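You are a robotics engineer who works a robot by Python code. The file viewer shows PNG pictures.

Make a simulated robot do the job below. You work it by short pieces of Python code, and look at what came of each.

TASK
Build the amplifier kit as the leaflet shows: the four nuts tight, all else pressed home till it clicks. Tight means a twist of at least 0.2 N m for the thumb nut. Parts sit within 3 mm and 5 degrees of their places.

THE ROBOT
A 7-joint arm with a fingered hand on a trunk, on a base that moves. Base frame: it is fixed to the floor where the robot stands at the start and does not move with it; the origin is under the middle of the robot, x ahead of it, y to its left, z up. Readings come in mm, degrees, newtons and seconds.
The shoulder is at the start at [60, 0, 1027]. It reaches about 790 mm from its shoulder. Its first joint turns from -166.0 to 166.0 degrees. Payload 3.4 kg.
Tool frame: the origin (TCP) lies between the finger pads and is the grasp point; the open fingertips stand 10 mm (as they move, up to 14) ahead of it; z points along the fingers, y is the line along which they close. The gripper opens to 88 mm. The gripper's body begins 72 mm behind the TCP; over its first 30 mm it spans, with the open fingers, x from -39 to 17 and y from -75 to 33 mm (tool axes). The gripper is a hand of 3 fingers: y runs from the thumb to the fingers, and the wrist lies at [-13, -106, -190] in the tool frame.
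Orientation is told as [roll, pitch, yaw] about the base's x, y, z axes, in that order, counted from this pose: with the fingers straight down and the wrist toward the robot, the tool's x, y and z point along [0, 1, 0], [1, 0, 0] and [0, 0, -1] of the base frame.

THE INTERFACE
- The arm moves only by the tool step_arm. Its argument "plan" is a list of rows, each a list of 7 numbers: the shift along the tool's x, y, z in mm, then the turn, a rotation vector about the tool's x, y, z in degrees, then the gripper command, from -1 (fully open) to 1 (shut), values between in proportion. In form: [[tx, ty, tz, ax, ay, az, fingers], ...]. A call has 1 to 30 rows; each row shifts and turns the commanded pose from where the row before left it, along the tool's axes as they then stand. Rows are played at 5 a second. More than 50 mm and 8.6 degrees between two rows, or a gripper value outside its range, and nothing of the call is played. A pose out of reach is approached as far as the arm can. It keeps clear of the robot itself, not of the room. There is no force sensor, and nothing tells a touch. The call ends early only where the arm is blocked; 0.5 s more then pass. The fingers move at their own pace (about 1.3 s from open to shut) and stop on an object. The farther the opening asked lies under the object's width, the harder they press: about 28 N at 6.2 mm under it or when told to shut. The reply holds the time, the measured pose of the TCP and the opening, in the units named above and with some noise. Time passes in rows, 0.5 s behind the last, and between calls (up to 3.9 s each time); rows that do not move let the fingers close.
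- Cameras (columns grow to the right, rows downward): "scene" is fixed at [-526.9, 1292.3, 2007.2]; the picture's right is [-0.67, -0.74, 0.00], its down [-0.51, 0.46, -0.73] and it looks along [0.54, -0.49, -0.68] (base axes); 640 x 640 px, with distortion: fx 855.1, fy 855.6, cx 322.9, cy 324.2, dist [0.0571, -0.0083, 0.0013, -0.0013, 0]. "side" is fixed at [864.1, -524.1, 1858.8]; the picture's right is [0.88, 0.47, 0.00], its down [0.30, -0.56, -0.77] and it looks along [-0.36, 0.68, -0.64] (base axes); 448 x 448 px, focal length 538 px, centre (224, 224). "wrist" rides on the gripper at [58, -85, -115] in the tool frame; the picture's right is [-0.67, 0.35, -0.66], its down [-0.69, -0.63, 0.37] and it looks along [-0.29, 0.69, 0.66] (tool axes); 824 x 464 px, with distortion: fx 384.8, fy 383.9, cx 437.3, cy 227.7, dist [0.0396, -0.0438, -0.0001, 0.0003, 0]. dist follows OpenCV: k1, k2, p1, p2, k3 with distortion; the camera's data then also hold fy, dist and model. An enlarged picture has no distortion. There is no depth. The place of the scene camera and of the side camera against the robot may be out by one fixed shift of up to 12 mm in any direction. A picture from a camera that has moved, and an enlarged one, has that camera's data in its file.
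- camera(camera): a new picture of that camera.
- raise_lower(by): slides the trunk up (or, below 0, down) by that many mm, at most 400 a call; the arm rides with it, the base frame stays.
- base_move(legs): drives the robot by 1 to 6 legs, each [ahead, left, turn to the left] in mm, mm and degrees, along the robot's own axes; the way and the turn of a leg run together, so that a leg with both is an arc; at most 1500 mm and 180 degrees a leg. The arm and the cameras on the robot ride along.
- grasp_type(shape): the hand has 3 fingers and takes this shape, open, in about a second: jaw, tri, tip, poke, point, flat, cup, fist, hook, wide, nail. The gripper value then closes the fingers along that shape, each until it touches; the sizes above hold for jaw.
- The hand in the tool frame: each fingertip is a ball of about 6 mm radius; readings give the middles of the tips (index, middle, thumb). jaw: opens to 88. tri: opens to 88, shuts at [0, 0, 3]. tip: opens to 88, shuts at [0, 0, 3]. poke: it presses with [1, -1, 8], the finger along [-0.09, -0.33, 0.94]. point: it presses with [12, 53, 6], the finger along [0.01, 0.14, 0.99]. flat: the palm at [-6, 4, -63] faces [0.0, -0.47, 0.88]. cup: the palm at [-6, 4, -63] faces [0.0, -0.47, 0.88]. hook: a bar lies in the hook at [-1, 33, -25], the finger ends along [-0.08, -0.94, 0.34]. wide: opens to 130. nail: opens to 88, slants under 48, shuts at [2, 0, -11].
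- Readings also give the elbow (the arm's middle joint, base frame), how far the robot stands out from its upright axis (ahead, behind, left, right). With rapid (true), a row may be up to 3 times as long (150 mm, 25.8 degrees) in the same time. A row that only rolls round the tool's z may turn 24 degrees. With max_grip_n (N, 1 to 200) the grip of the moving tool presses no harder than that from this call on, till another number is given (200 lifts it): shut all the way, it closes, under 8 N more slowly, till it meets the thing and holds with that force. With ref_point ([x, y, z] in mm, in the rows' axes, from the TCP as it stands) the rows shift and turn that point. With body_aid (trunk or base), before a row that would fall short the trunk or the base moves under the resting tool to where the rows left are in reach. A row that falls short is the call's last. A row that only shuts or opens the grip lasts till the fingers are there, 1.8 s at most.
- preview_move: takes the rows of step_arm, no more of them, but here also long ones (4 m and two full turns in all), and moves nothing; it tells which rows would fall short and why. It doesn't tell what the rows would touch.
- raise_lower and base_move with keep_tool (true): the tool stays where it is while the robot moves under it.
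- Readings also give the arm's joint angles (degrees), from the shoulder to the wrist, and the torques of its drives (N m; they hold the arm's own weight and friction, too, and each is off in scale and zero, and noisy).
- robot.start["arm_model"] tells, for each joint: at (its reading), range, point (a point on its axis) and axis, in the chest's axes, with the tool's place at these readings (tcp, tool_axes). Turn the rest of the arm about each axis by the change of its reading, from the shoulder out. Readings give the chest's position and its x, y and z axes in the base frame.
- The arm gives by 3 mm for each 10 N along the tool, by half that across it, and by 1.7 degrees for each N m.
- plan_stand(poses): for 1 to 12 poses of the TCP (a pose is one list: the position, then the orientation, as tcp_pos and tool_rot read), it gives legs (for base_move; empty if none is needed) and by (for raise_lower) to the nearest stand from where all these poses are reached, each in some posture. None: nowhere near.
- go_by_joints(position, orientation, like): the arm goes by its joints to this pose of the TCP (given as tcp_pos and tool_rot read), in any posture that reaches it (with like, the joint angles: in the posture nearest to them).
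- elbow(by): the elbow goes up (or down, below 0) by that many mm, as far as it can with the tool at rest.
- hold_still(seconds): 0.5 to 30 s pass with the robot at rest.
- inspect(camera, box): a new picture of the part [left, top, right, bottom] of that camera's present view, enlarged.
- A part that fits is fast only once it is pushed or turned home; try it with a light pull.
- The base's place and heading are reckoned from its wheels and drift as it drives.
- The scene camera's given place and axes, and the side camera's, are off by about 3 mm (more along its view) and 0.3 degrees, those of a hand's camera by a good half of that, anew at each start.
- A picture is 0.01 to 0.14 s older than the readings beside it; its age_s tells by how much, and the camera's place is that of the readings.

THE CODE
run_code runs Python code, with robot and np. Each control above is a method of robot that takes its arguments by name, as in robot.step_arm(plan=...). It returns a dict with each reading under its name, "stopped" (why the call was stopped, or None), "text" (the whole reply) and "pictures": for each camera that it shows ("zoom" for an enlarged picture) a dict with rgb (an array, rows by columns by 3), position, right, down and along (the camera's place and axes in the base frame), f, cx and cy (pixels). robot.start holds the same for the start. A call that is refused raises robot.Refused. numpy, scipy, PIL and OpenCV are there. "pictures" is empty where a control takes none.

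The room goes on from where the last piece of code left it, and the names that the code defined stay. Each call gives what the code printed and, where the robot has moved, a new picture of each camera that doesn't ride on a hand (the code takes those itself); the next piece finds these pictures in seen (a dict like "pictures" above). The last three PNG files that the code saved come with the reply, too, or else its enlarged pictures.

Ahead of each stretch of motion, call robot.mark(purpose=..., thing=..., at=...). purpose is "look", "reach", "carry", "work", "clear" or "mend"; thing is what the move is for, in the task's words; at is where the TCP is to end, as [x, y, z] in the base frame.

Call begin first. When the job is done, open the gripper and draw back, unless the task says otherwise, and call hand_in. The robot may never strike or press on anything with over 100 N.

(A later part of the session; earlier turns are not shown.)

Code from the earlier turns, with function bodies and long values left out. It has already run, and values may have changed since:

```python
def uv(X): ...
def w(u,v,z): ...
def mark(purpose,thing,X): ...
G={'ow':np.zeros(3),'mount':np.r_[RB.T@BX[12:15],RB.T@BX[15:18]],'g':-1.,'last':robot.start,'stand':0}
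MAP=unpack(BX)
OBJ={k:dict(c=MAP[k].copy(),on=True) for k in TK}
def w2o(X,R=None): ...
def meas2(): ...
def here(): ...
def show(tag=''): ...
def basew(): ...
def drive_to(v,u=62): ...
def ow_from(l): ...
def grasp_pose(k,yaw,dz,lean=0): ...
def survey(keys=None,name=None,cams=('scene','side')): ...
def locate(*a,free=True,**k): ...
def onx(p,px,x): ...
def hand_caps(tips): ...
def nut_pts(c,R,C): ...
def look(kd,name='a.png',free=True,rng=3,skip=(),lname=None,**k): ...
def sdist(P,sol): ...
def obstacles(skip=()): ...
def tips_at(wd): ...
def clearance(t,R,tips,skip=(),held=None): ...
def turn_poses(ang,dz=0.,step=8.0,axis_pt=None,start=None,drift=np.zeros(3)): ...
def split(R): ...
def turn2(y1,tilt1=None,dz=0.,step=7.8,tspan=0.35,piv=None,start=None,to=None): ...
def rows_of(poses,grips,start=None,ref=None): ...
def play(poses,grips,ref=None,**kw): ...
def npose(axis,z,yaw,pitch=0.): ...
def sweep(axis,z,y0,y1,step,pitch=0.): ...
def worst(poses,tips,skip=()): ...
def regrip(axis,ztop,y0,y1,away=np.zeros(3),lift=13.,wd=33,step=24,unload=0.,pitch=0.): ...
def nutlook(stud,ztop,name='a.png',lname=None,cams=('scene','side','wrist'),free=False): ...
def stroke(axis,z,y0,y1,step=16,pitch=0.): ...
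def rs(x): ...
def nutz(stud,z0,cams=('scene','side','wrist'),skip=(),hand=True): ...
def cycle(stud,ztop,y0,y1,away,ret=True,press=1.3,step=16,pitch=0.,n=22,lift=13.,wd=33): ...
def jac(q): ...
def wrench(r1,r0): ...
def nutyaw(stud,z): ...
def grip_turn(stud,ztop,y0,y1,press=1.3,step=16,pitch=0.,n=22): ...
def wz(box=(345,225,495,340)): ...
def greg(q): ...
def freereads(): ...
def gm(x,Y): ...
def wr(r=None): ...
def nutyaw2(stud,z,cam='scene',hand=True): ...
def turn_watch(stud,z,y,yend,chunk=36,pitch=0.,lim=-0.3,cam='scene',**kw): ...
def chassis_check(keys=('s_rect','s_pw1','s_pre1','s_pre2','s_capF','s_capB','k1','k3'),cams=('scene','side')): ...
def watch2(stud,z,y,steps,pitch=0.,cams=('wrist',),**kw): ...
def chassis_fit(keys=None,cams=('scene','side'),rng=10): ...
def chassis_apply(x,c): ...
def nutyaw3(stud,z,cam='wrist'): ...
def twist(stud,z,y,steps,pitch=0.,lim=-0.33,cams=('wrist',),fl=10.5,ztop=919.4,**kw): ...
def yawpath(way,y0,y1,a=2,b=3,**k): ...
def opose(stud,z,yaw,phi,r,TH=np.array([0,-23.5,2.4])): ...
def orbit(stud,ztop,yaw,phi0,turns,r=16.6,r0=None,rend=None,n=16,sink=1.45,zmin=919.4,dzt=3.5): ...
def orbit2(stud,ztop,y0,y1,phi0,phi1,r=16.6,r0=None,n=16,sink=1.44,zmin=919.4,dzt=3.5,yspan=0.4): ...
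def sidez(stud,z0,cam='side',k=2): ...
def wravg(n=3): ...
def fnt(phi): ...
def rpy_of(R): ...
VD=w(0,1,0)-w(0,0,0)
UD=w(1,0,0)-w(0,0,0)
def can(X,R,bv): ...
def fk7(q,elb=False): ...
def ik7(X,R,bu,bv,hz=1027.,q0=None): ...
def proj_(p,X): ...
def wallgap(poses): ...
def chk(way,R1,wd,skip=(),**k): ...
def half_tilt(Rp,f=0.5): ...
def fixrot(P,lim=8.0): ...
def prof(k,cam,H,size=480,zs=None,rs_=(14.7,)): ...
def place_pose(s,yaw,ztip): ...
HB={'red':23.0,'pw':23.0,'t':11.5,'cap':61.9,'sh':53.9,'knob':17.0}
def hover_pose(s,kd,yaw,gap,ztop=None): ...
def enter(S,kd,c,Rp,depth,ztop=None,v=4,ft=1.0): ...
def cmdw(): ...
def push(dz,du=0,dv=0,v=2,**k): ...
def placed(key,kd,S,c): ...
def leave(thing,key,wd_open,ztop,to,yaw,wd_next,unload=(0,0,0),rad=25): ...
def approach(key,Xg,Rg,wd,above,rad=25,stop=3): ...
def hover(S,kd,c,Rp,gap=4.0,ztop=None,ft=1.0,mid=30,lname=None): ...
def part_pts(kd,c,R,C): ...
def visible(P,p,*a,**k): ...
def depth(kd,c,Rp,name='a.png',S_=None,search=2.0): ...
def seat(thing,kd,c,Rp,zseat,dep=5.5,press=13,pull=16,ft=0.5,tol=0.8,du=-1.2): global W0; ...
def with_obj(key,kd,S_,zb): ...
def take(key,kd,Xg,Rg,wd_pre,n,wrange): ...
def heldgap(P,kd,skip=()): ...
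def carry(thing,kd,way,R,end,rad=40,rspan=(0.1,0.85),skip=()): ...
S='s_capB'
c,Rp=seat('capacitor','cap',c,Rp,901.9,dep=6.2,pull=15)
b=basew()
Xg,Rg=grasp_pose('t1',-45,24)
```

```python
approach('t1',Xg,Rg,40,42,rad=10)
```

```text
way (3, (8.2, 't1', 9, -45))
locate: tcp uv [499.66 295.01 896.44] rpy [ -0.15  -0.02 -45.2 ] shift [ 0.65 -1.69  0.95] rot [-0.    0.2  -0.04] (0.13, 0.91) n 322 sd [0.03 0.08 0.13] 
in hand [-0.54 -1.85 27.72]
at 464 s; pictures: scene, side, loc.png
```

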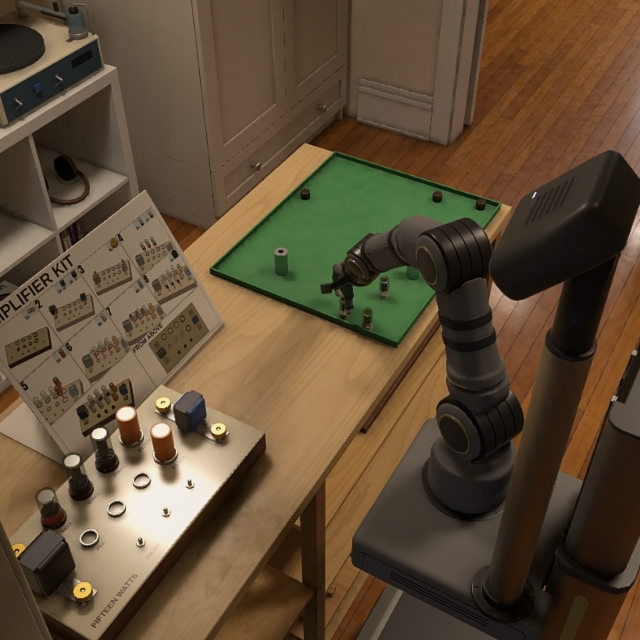

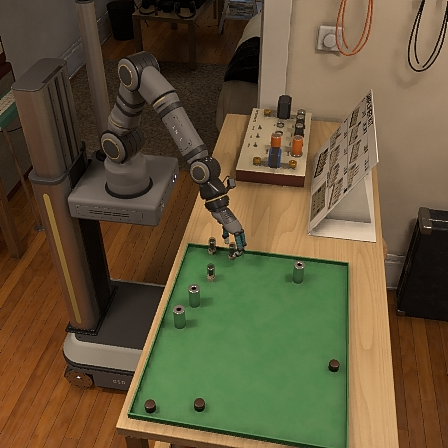

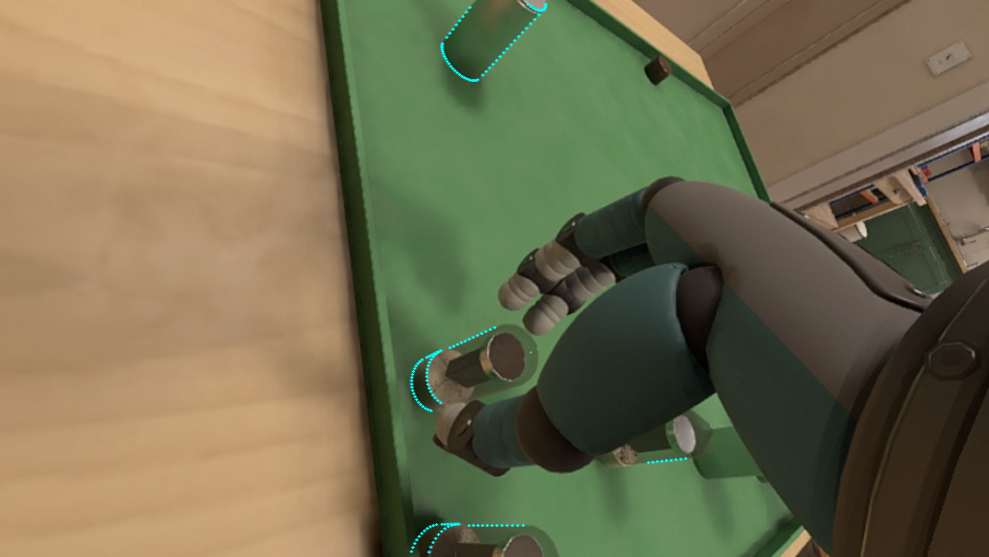

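```python
HB['t']=10.8
c,Rp=take('t1','t',Xg,Rg,28,13,(9,18))
c,Rp=look('t',name='b.png',hm=-1,free=False)
assert np.linalg.norm(c-OBJ['t1']['c'])<3 and Rp[2,2]>np.cos(np.radians(5))
S='s_pre1'
X,R=hover_pose(S,'t',0,6.0)
t0,R0=here()
carry('small tube','t',[np.r_[t0[:2],985],w(545,740,1018),np.r_[X[:2],1005],X],R,X-[0,0,12],rad=35)
c,Rp=look('t',hm=-1,free=True,rng=8,lname='loc.png')
print('bottom',np.round(uv(c-Rp[:,2]*HB['t'])-uv(MAP[S]),2))
```

```text
t 465.8 tcp uv [499.74 295.34 892.11] rpy [  0.05   0.25 -45.16] meas-cmd [ 0.04 -0.89 -0.61] [ 0.16  0.2  -0.16] open 12.0 tips [[5.2, 8.6, 4.9], [-9.4, 10.5, 2.4], [-0.6, -15.2, 2.7]] 
held [-0.92 -1.55 23.39] [ 0.12 -0.05  0.27  0.   -0.   -0.01]
locate: tcp uv [500.09 295.97 892.07] rpy [  0.16   0.3  -45.16] shift [ 0.36  0.63 -0.04] rot [0.12 0.   0.  ] (0.15, 0.86) n 213 sd [0.04 0.11 0.14] ('true-cmd', array([ 0.39, -0.27, -0.65]))
part t uv [496.03 295.41 868.87] lean to u,v (deg) [0.52 0.59] yaw -18.57 (0.29, 0.89) sd [0.08 0.11 0.09 0.43 0.31 0.  ] [('scene', 77), ('side', 72), ('wrist', 61)]
in hand [-3.34 -2.35 23.2 ] tilt [ 0.93 -0.35]
hand (12.4, 'red', 8, 0) part (17.6, 'capB')
 t 471.4 tcp uv [571.57 958.63 948.93] rpy [ 0.2  -0.03  0.19] meas-cmd [0.2  0.13 0.8 ] [0.2  0.03 0.19] open 11.1 tips [[6.6, 8.6, 2.2], [-9.0, 10.7, 3.4], [1.1, -14.9, 2.4]] 
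locate: tcp uv [573.32 959.92 947.31] rpy [ 0.13 -0.01  0.26] shift [ 1.75  1.29 -1.62] rot [-0.07 -0.    0.07] (0.62, 0.68) n 488 sd [0.04 0.05 0.06] 
part t uv [570.94 956.29 924.73] lean to u,v (deg) [-0.58  2.3 ] yaw 26.84 (0.36, 0.94) sd [0.13 0.05 0.18 0.26 0.44 0.  ] [('scene', 0), ('side', 75), ('wrist', 60)]
in hand [-3.67 -2.4  22.58] tilt [ 2.44 -0.55]
bottom [2.04 0.69 5.81]
at 471 s; pictures: scene, side, b.png, loc.png, a.png
```

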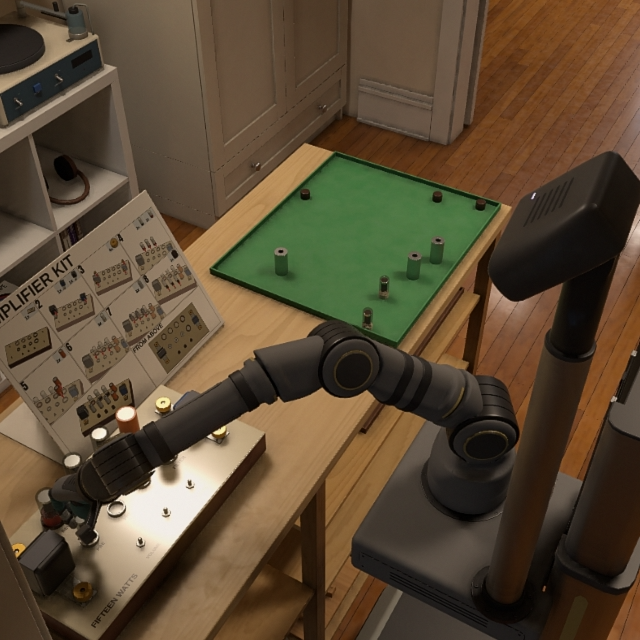

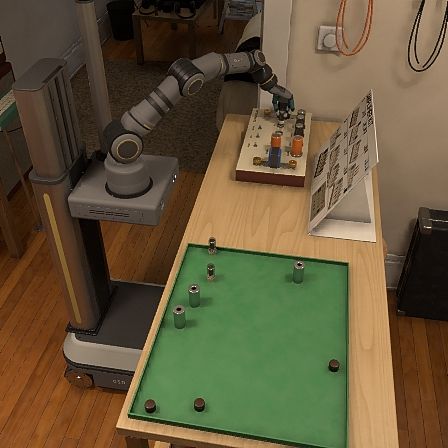

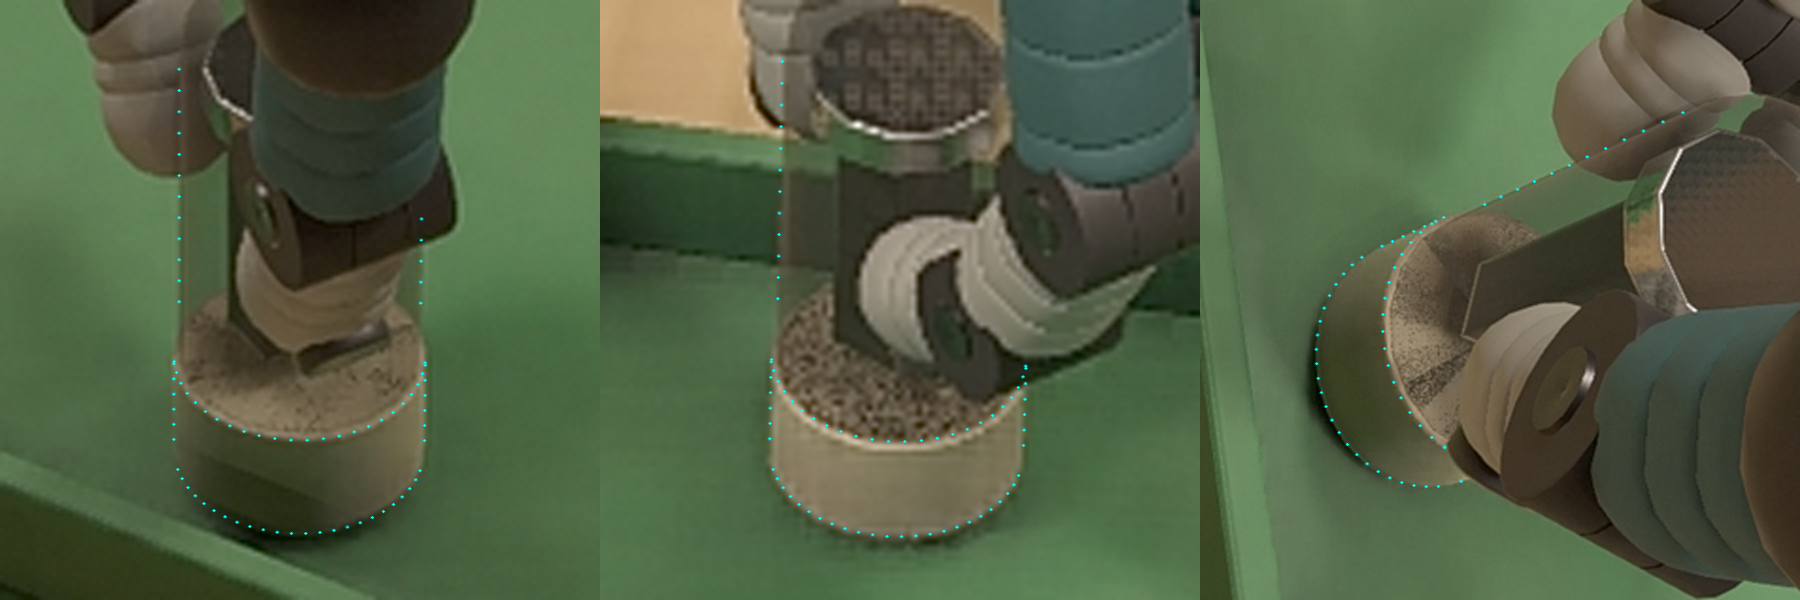

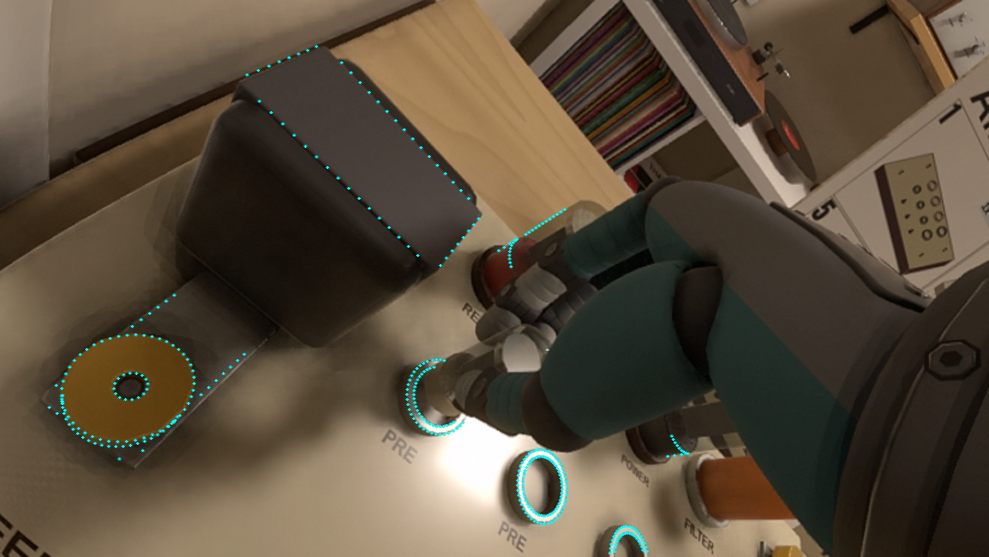

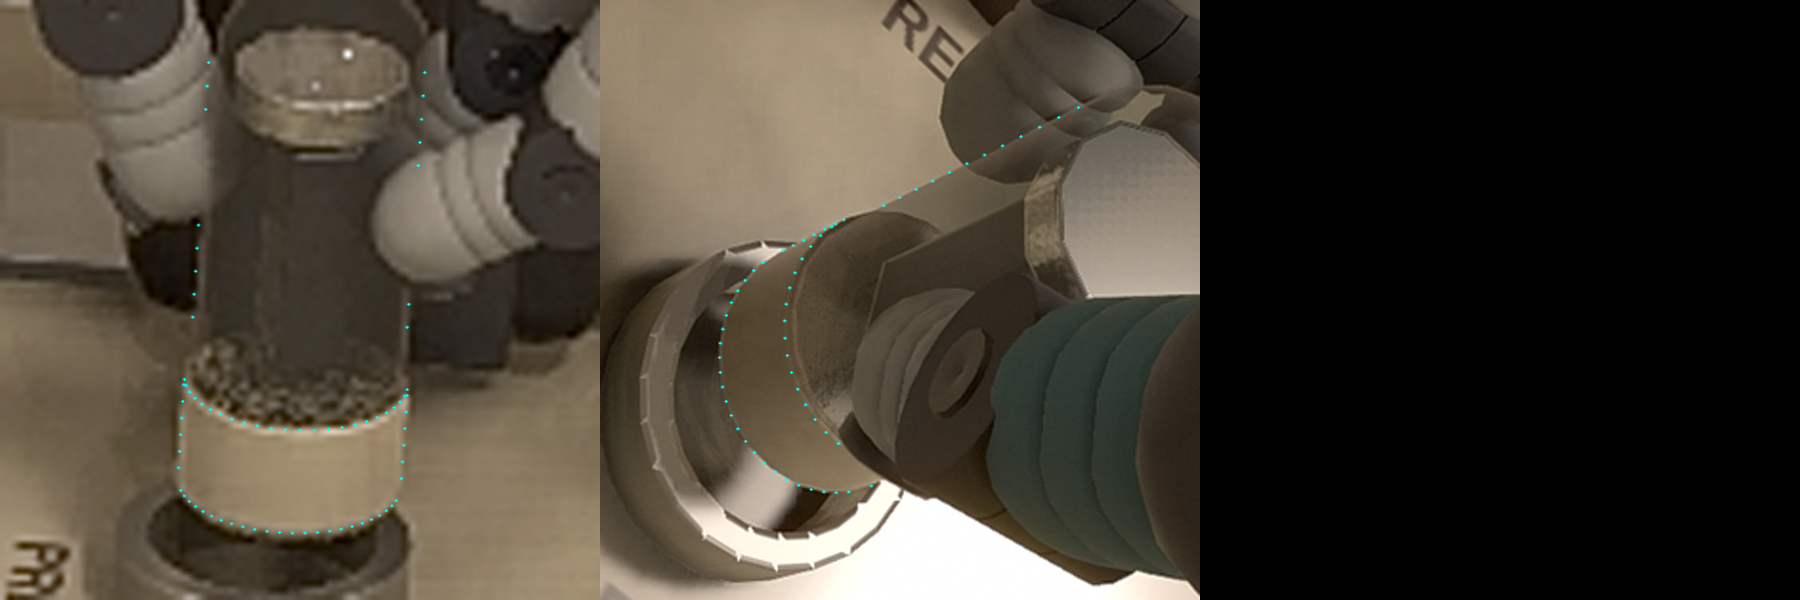

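```python
c,Rp=hover(S,'t',c,Rp,gap=2.6,ft=0.6)
```

```text
way (1, (12.2, 'red', 8, 0))
locate: tcp uv [570.92 957.52 944.65] rpy [1.11 0.69 0.24] shift [ 0.57 -1.05  1.36] rot [-0.41  0.02  0.08] (0.62, 0.67) n 440 sd [0.05 0.05 0.07] 
part t uv [568.23 954.49 922.02] lean to u,v (deg) [ 1.86 -0.3 ] yaw 26.88 (0.39, 0.88) sd [0.16 0.05 0.17 0.23 0.52 0.  ] [('scene', 0), ('side', 76), ('wrist', 60)]
in hand [-3.46 -2.43 22.59] tilt [0.8  1.16]
bottom [-1.14 -0.62  3.1 ]
at 472 s; pictures: scene, side, a.png
```

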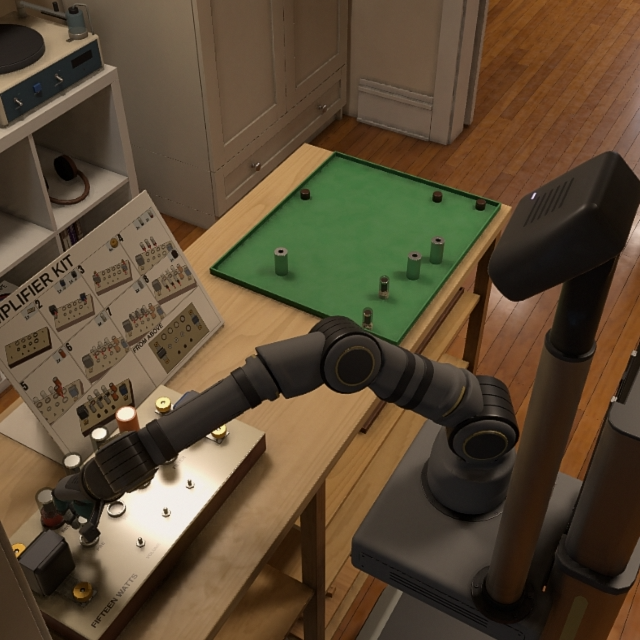

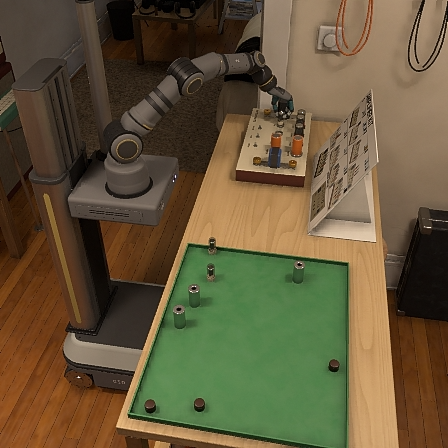

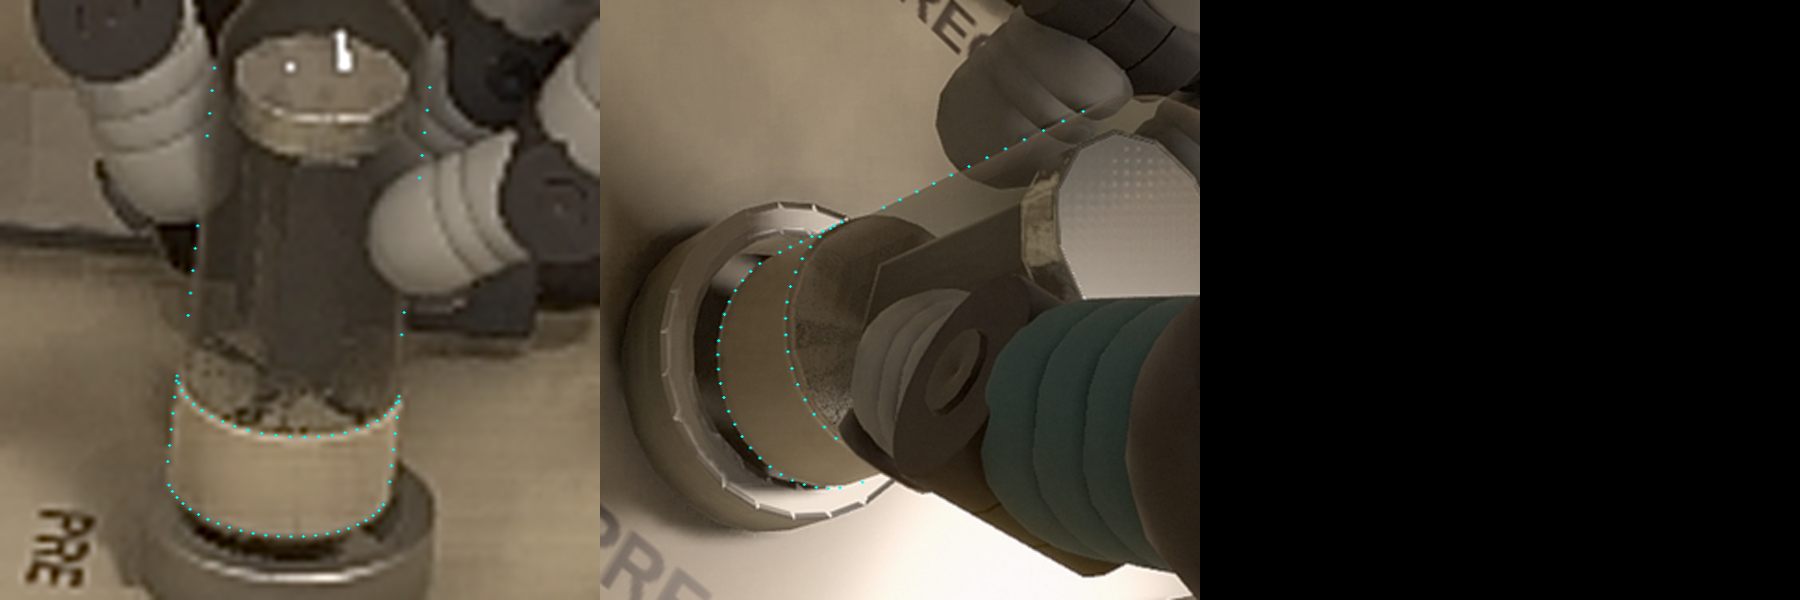

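```python
def enter2(S,kd,c,Rp,depth_,gain=0.8,ztop=None,v=3):
    zt=MAP[S][2] if ztop is None else ztop
    bot=c-Rp[:,2]*HB[kd]
    d=np.r_[(MAP[S]-bot)[:2]*gain,0]
    Xc,Rc=cmdw(); t,_=here()
    zb=bot[2]; z1=max(zb-1.2,zt+1.2) if zb>zt+1.2 else zb
    X1=Xc+d+[0,0,z1-zb]; X2=Xc+d+[0,0,zt-depth_-zb]
    n=max(2,int(np.ceil((X1[2]-X2[2])/v)))
    P=[w2o(X1,Rc)]+[w2o(X1+(X2-X1)*(i+1)/n,Rc) for i in range(n)]
    play(P,[G['g']]*len(P))
W0=wr()*np.array([1,1,1,0,0,0])
enter2(S,'t',c,Rp,5.0)
c,Rp=depth('t',np.r_[MAP[S][:2],904+HB['t']],Rp,search=4)
```

```text
bottom 904.90 off [0.1 0.4] lean [ 2.8 -1. ] in hand [-3.7 -2.1 21.9] cmd-true [ 0.5 -0.7 -1.1] F [ 0.1 -0.1 -0.7] open 10.8 (0.35, 0.84)
at 473 s; pictures: scene, side, a.png
```

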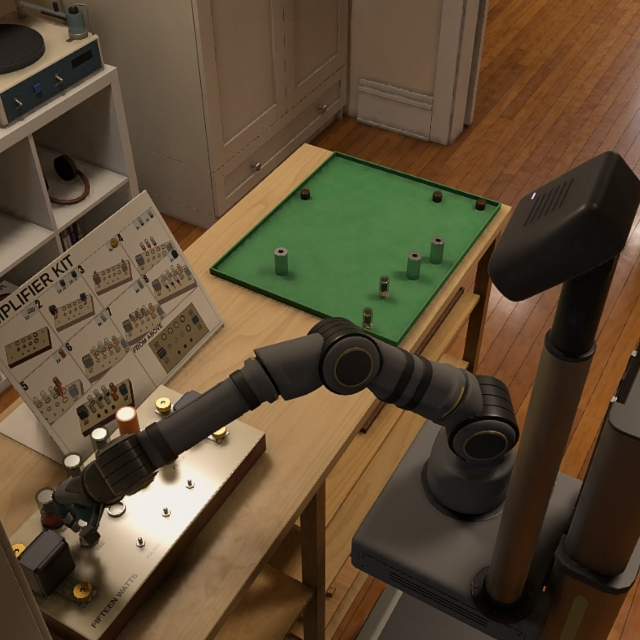

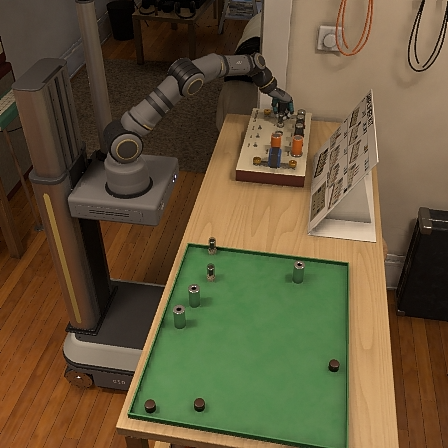

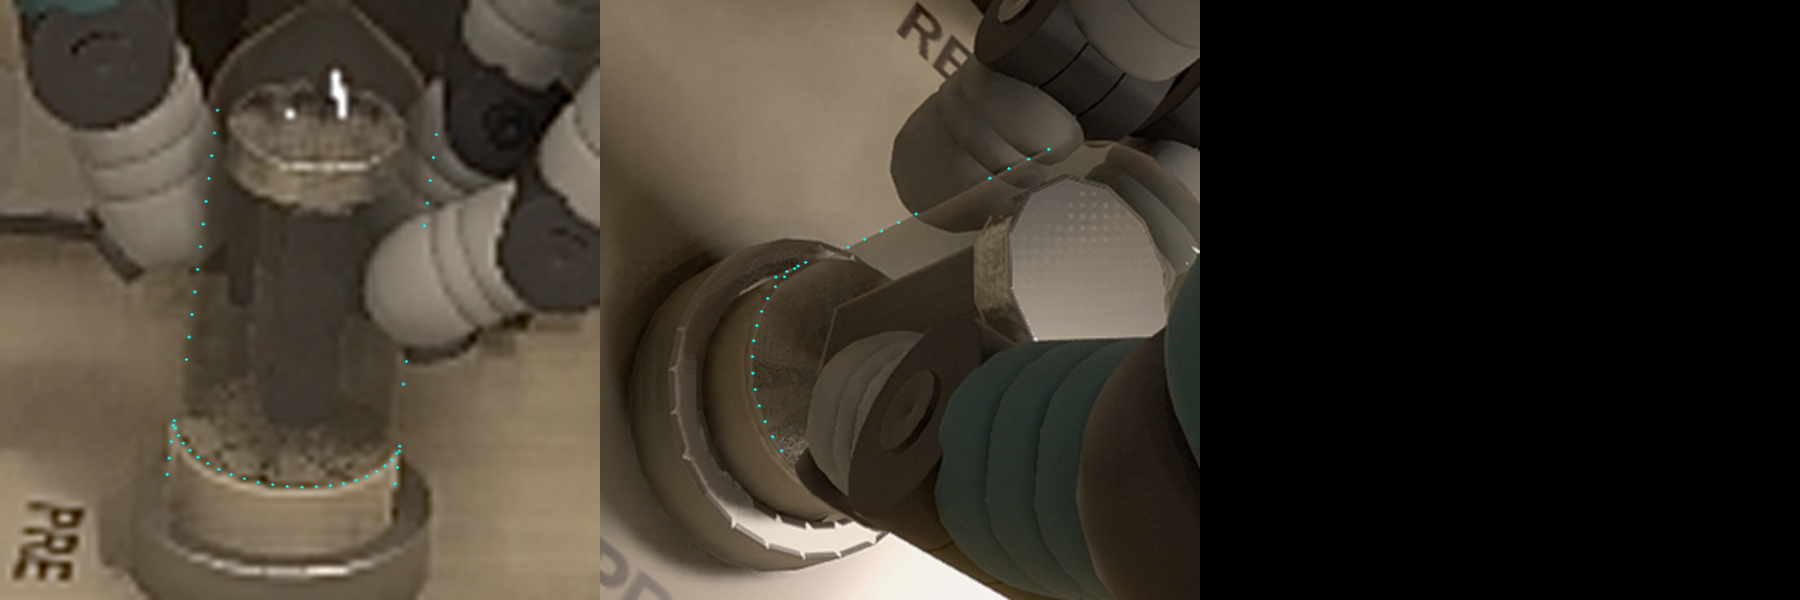

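```python
mark('work','small tube',here()[0]-[0,0,2])
push(-13,du=-1.6,v=3); c,Rp=depth('t',np.r_[MAP[S][:2],902.8+HB['t']],Rp)
```

```text
bottom 903.46 off [ 0.1 -0. ] lean [ 1.1 -0.2] in hand [-4.1 -1.  19.6] cmd-true [  0.   -0.6 -10.5] F [ -2.7  -2.6 -16.1] open 10.8 (0.27, 0.83)
at 475 s; pictures: scene, side, a.png
```

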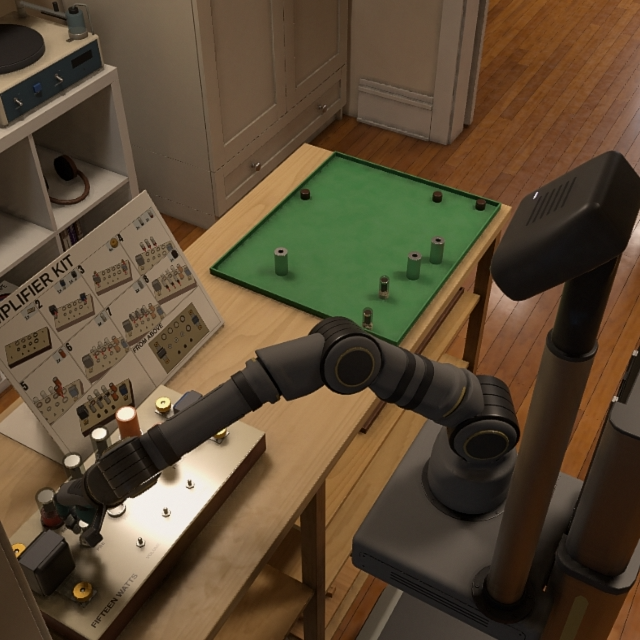

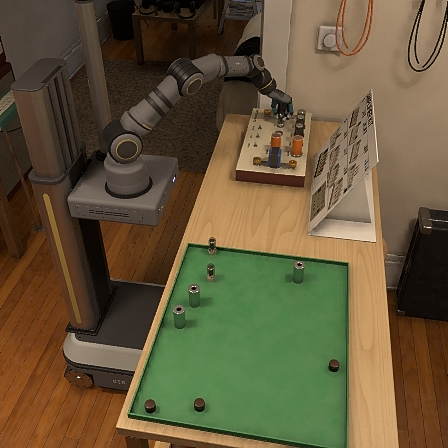

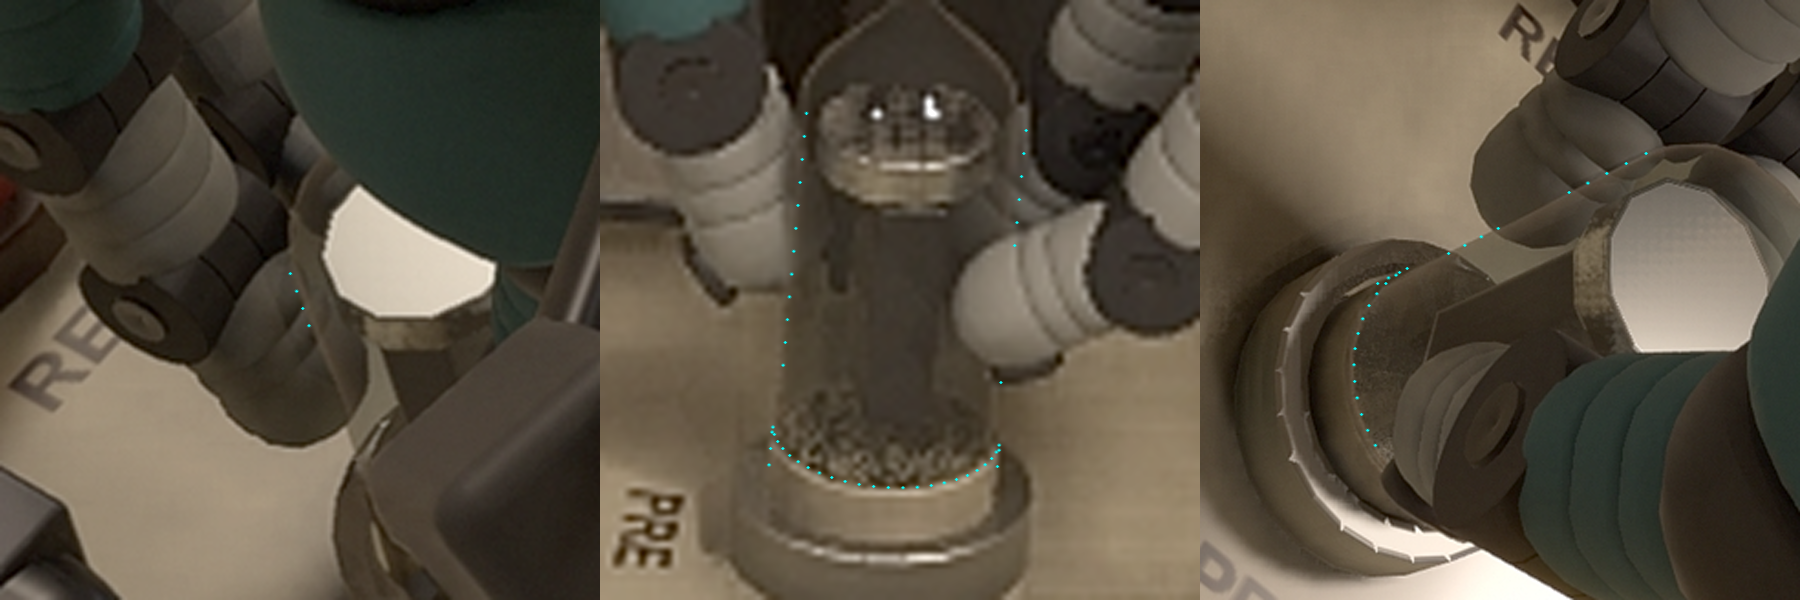

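```python
push(15.5,du=0.5,dv=0.4,v=5); c,Rp=depth('t',c,Rp,search=3)
```

```text
bottom 903.31 off [ 0.7 -0.2] lean [-2.5  1.4] in hand [-4.3 -0.  21.7] cmd-true [ 0.8 -0.4  3.2] F [-1.3 -1.5  6.2] open 9.7 (0.3, 0.79)
at 476 s; pictures: scene, side, a.png
```

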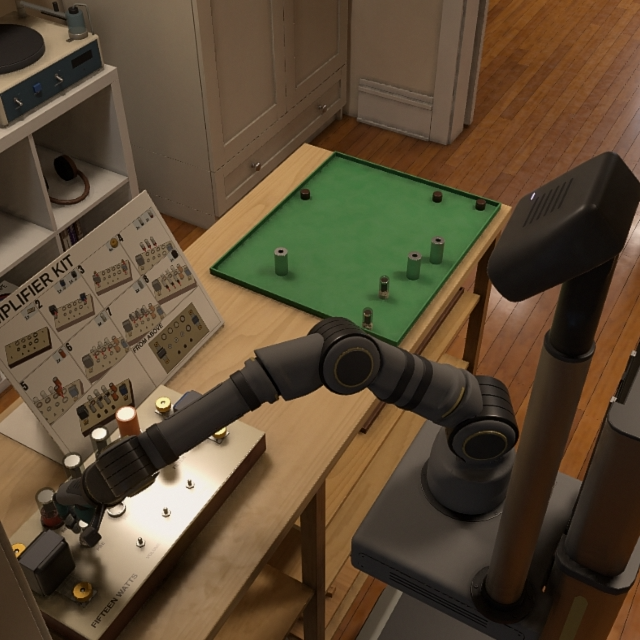

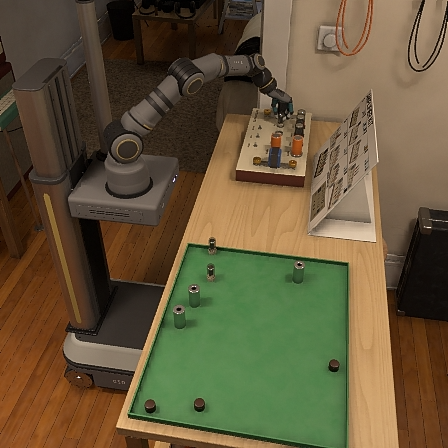

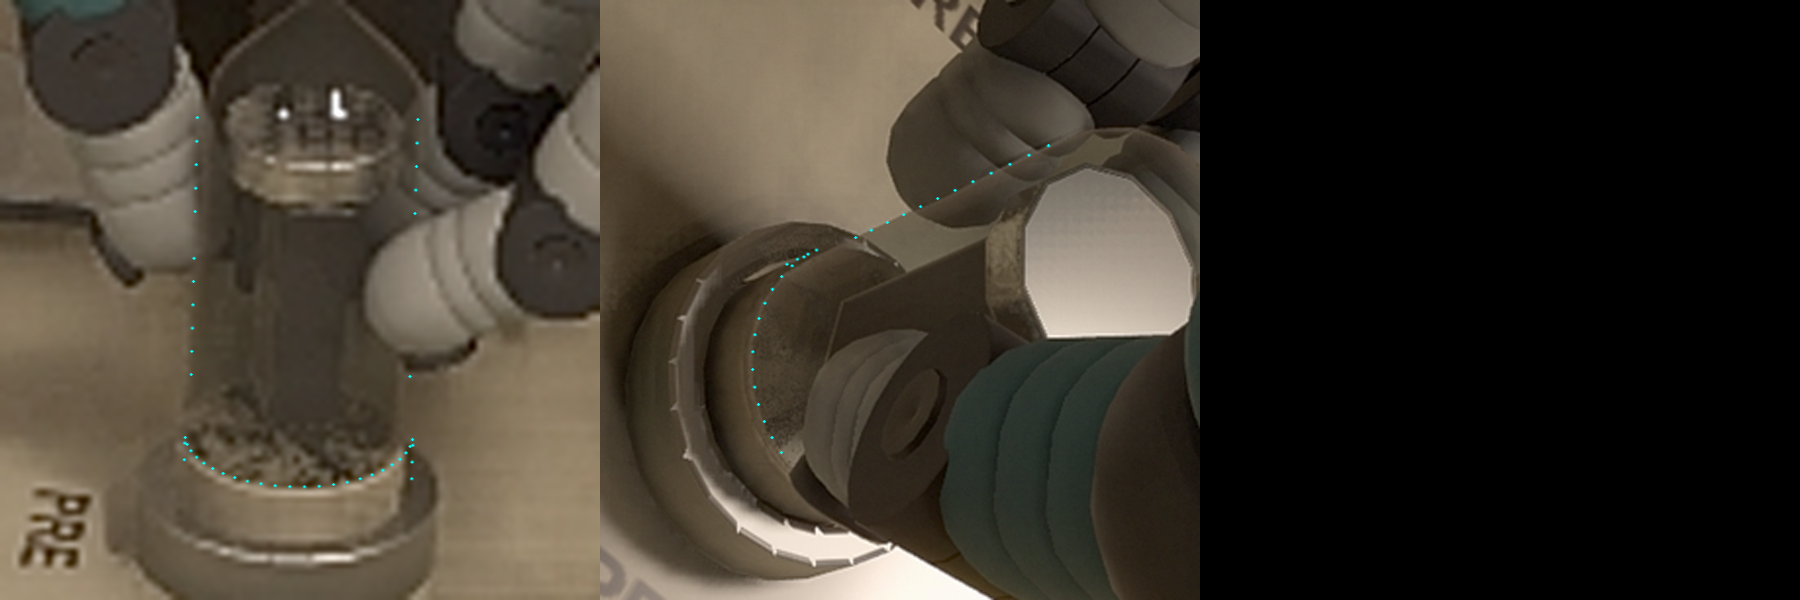

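```python
placed('t1','t',S,np.r_[MAP[S][:2],914.2])
Xg,Rg=grasp_pose('t2',-30,24)
leave('small tube','t1',28,964,Xg+[0,0,62],-30,40,rad=30); show()
mark('reach','small tube',Xg)
locate(8,name='loc.png')
survey(['t2','t3','t1'],name='a.png')
t,Rh=G['true'][1:]; print('in hand',Rh.T@(OBJ['t2']['c']-t))
```

```text
way (21, (9.7, 'red', 8, 0))
every row is in reach
fingertips at the last pose, as now bent (base frame): [[339.0, 438.0, 950.0], [338.0, 422.0, 951.0], [316.0, 438.0, 952.0]]
 t 481.7 tcp uv [442.92 306.09 955.42] rpy [ -0.1   -0.17 -29.87] meas-cmd [ 0.17 -1.44  0.7 ] [-0.13 -0.15  0.13] open 38.2 tips [[5.3, 25.8, 3.1], [-9.0, 26.1, 4.5], [0.4, -26.3, 3.1]] 
locate: tcp uv [441.49 306.06 955.68] rpy [ -0.01  -0.16 -29.92] shift [-1.43 -0.03  0.25] rot [ 0.09 -0.01 -0.05] (0.16, 0.93) n 337 sd [0.07 0.09 0.22] 
[('t1', [0.69, 0.68]), ('t2', [0.69, 0.98]), ('t3', [0.96, 0.94])]
in hand [ 0.43 -0.89 86.96]
at 482 s; pictures: scene, side, loc.png, a.png
```

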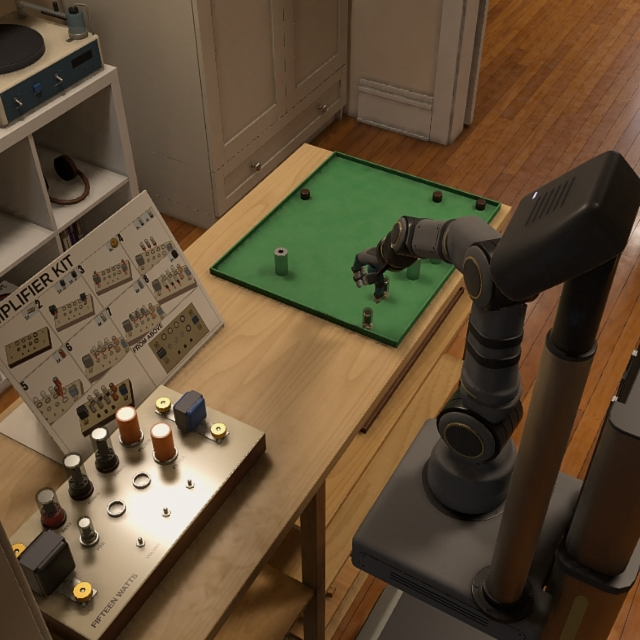

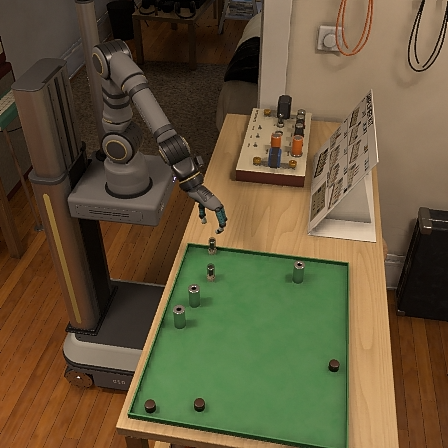

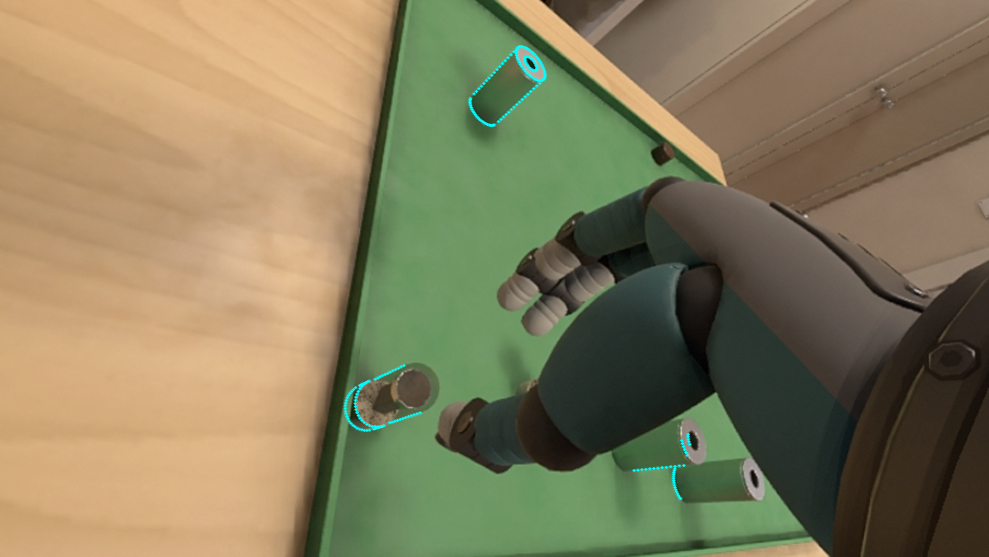

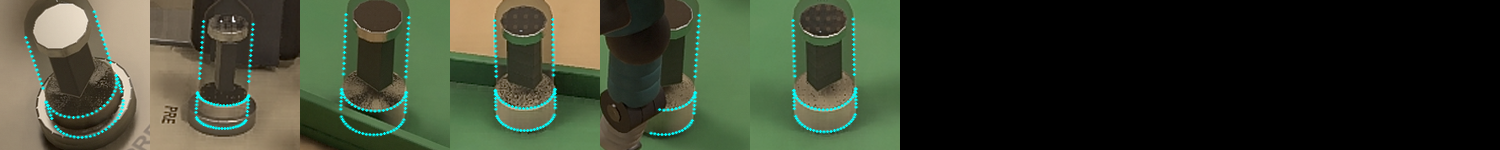

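```python
GOFF=np.array([2.3,1.8])
Xg,Rg=grasp_pose('t2',-30,24)
approach('t2',Xg,Rg,40,42,rad=10)
```

```text
way (3, (7.5, 't2', 9, -30))
locate: tcp uv [444.82 306.89 895.19] rpy [ -0.16  -0.21 -29.91] shift [0.87 1.14 0.08] rot [ 0.01 -0.05  0.02] (0.11, 0.85) n 202 sd [0.17 0.15 0.36] 
in hand [-1.9  -3.21 26.46]
at 483 s; pictures: scene, side, loc.png
```

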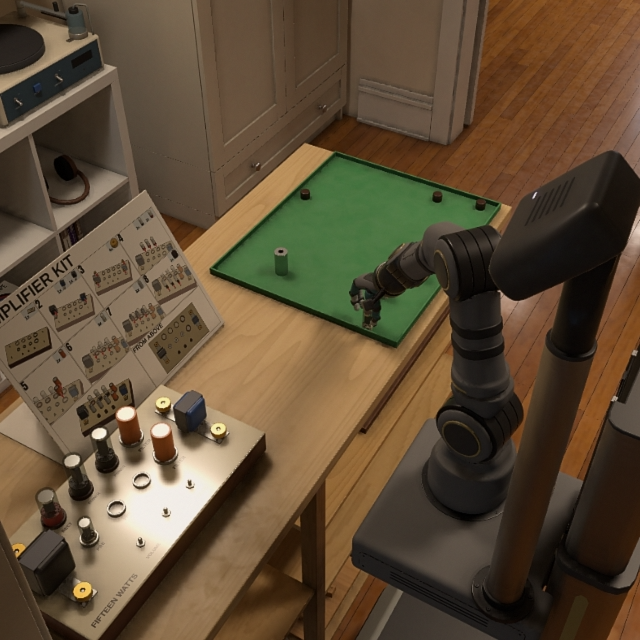

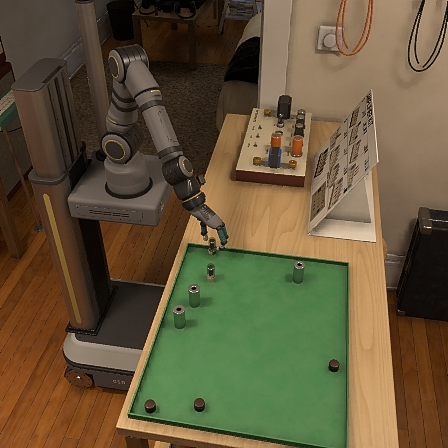

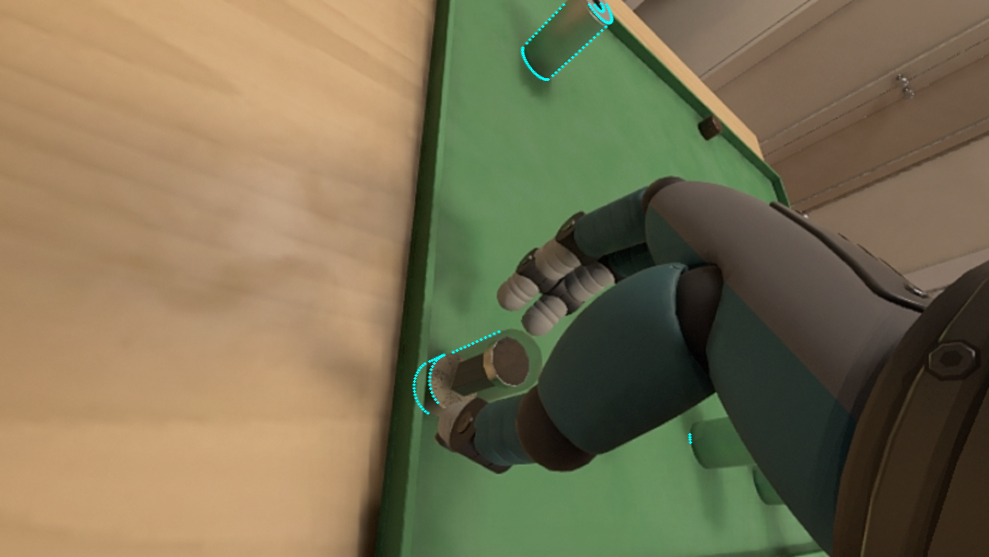

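```python
c,Rp=take('t2','t',Xg,Rg,28,13,(9,18))
G['ringmask']=np.r_[OBJ['t2']['c'][:2],861.0]
c,Rp=look('t',name='b.png',hm=-1,free=False); G['ringmask']=None
assert np.linalg.norm(c-OBJ['t2']['c'])<3.5 and Rp[2,2]>np.cos(np.radians(6))
S='s_pre2'
X,R=hover_pose(S,'t',0,5.0); X=X-UD*1.3-VD*0.4
t0,R0=here()
carry('small tube','t',[np.r_[t0[:2],985],w(535,720,1018),np.r_[X[:2],1008],X],R,X-[0,0,11],rad=35)
c,Rp=look('t',hm=-1,free=True,rng=8,lname='loc.png')
print('bottom',np.round(uv(c-Rp[:,2]*HB['t'])-uv(MAP[S]),2))
```

```text
t 484.9 tcp uv [443.43 308.78 892.96] rpy [  0.23   0.26 -29.95] meas-cmd [-0.42  0.95  0.24] [0.28 0.21 0.05] open 13.9 tips [[5.6, 12.0, 2.9], [-8.9, 11.3, 3.6], [0.3, -13.8, 2.7]] 
held [-3.02 -0.86 24.23] [ 0.78  0.12 -0.72 -0.02  0.01 -0.04]
locate: tcp uv [443.05 308.   892.72] rpy [  0.23   0.27 -29.94] shift [-0.38 -0.77 -0.24] rot [-0.    0.01  0.  ] (0.13, 1.0) n 82 sd [0.78 0.46 0.42] ('true-cmd', array([-0.79,  0.18, -0.  ]))
part t uv [441.12 306.57 868.33] lean to u,v (deg) [ 0.02 -0.58] yaw -18.57 (0.4, 0.85) sd [0.1  0.1  0.13 0.91 0.91 0.  ] [('scene', 39), ('side', 46), ('wrist', 34)]
in hand [-2.3  -0.84 24.38] tilt [-0.26  0.04]
hand (14.5, 'pwB', 8, 0) part (16.1, 'capB')
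 t 490.4 tcp uv [567.55 900.07 949.36] rpy [ 0.08  0.04 -0.01] meas-cmd [-0.44  3.    1.06] [ 0.06  0.07 -0.01] open 11.5 tips [[5.2, 9.6, 3.3], [-9.5, 11.3, 2.9], [-0.8, -13.9, 3.2]] 
locate: tcp uv [568.07 900.02 949.02] rpy [ 0.1  -0.23  0.12] shift [ 0.51 -0.05 -0.35] rot [ 0.1  -0.25  0.13] (0.71, 0.62) n 497 sd [0.09 0.06 0.08] 
part t uv [567.77 897.08 924.99] lean to u,v (deg) [-0.94 -0.79] yaw 11.49 (0.38, 0.93) sd [0.14 0.05 0.17 0.23 0.46 0.  ] [('scene', 9), ('side', 75), ('wrist', 58)]
in hand [-2.98 -0.4  24.01] tilt [-0.69 -0.72]
bottom [-0.49  2.06  6.07]
at 490 s; pictures: scene, side, b.png, loc.png, a.png
```

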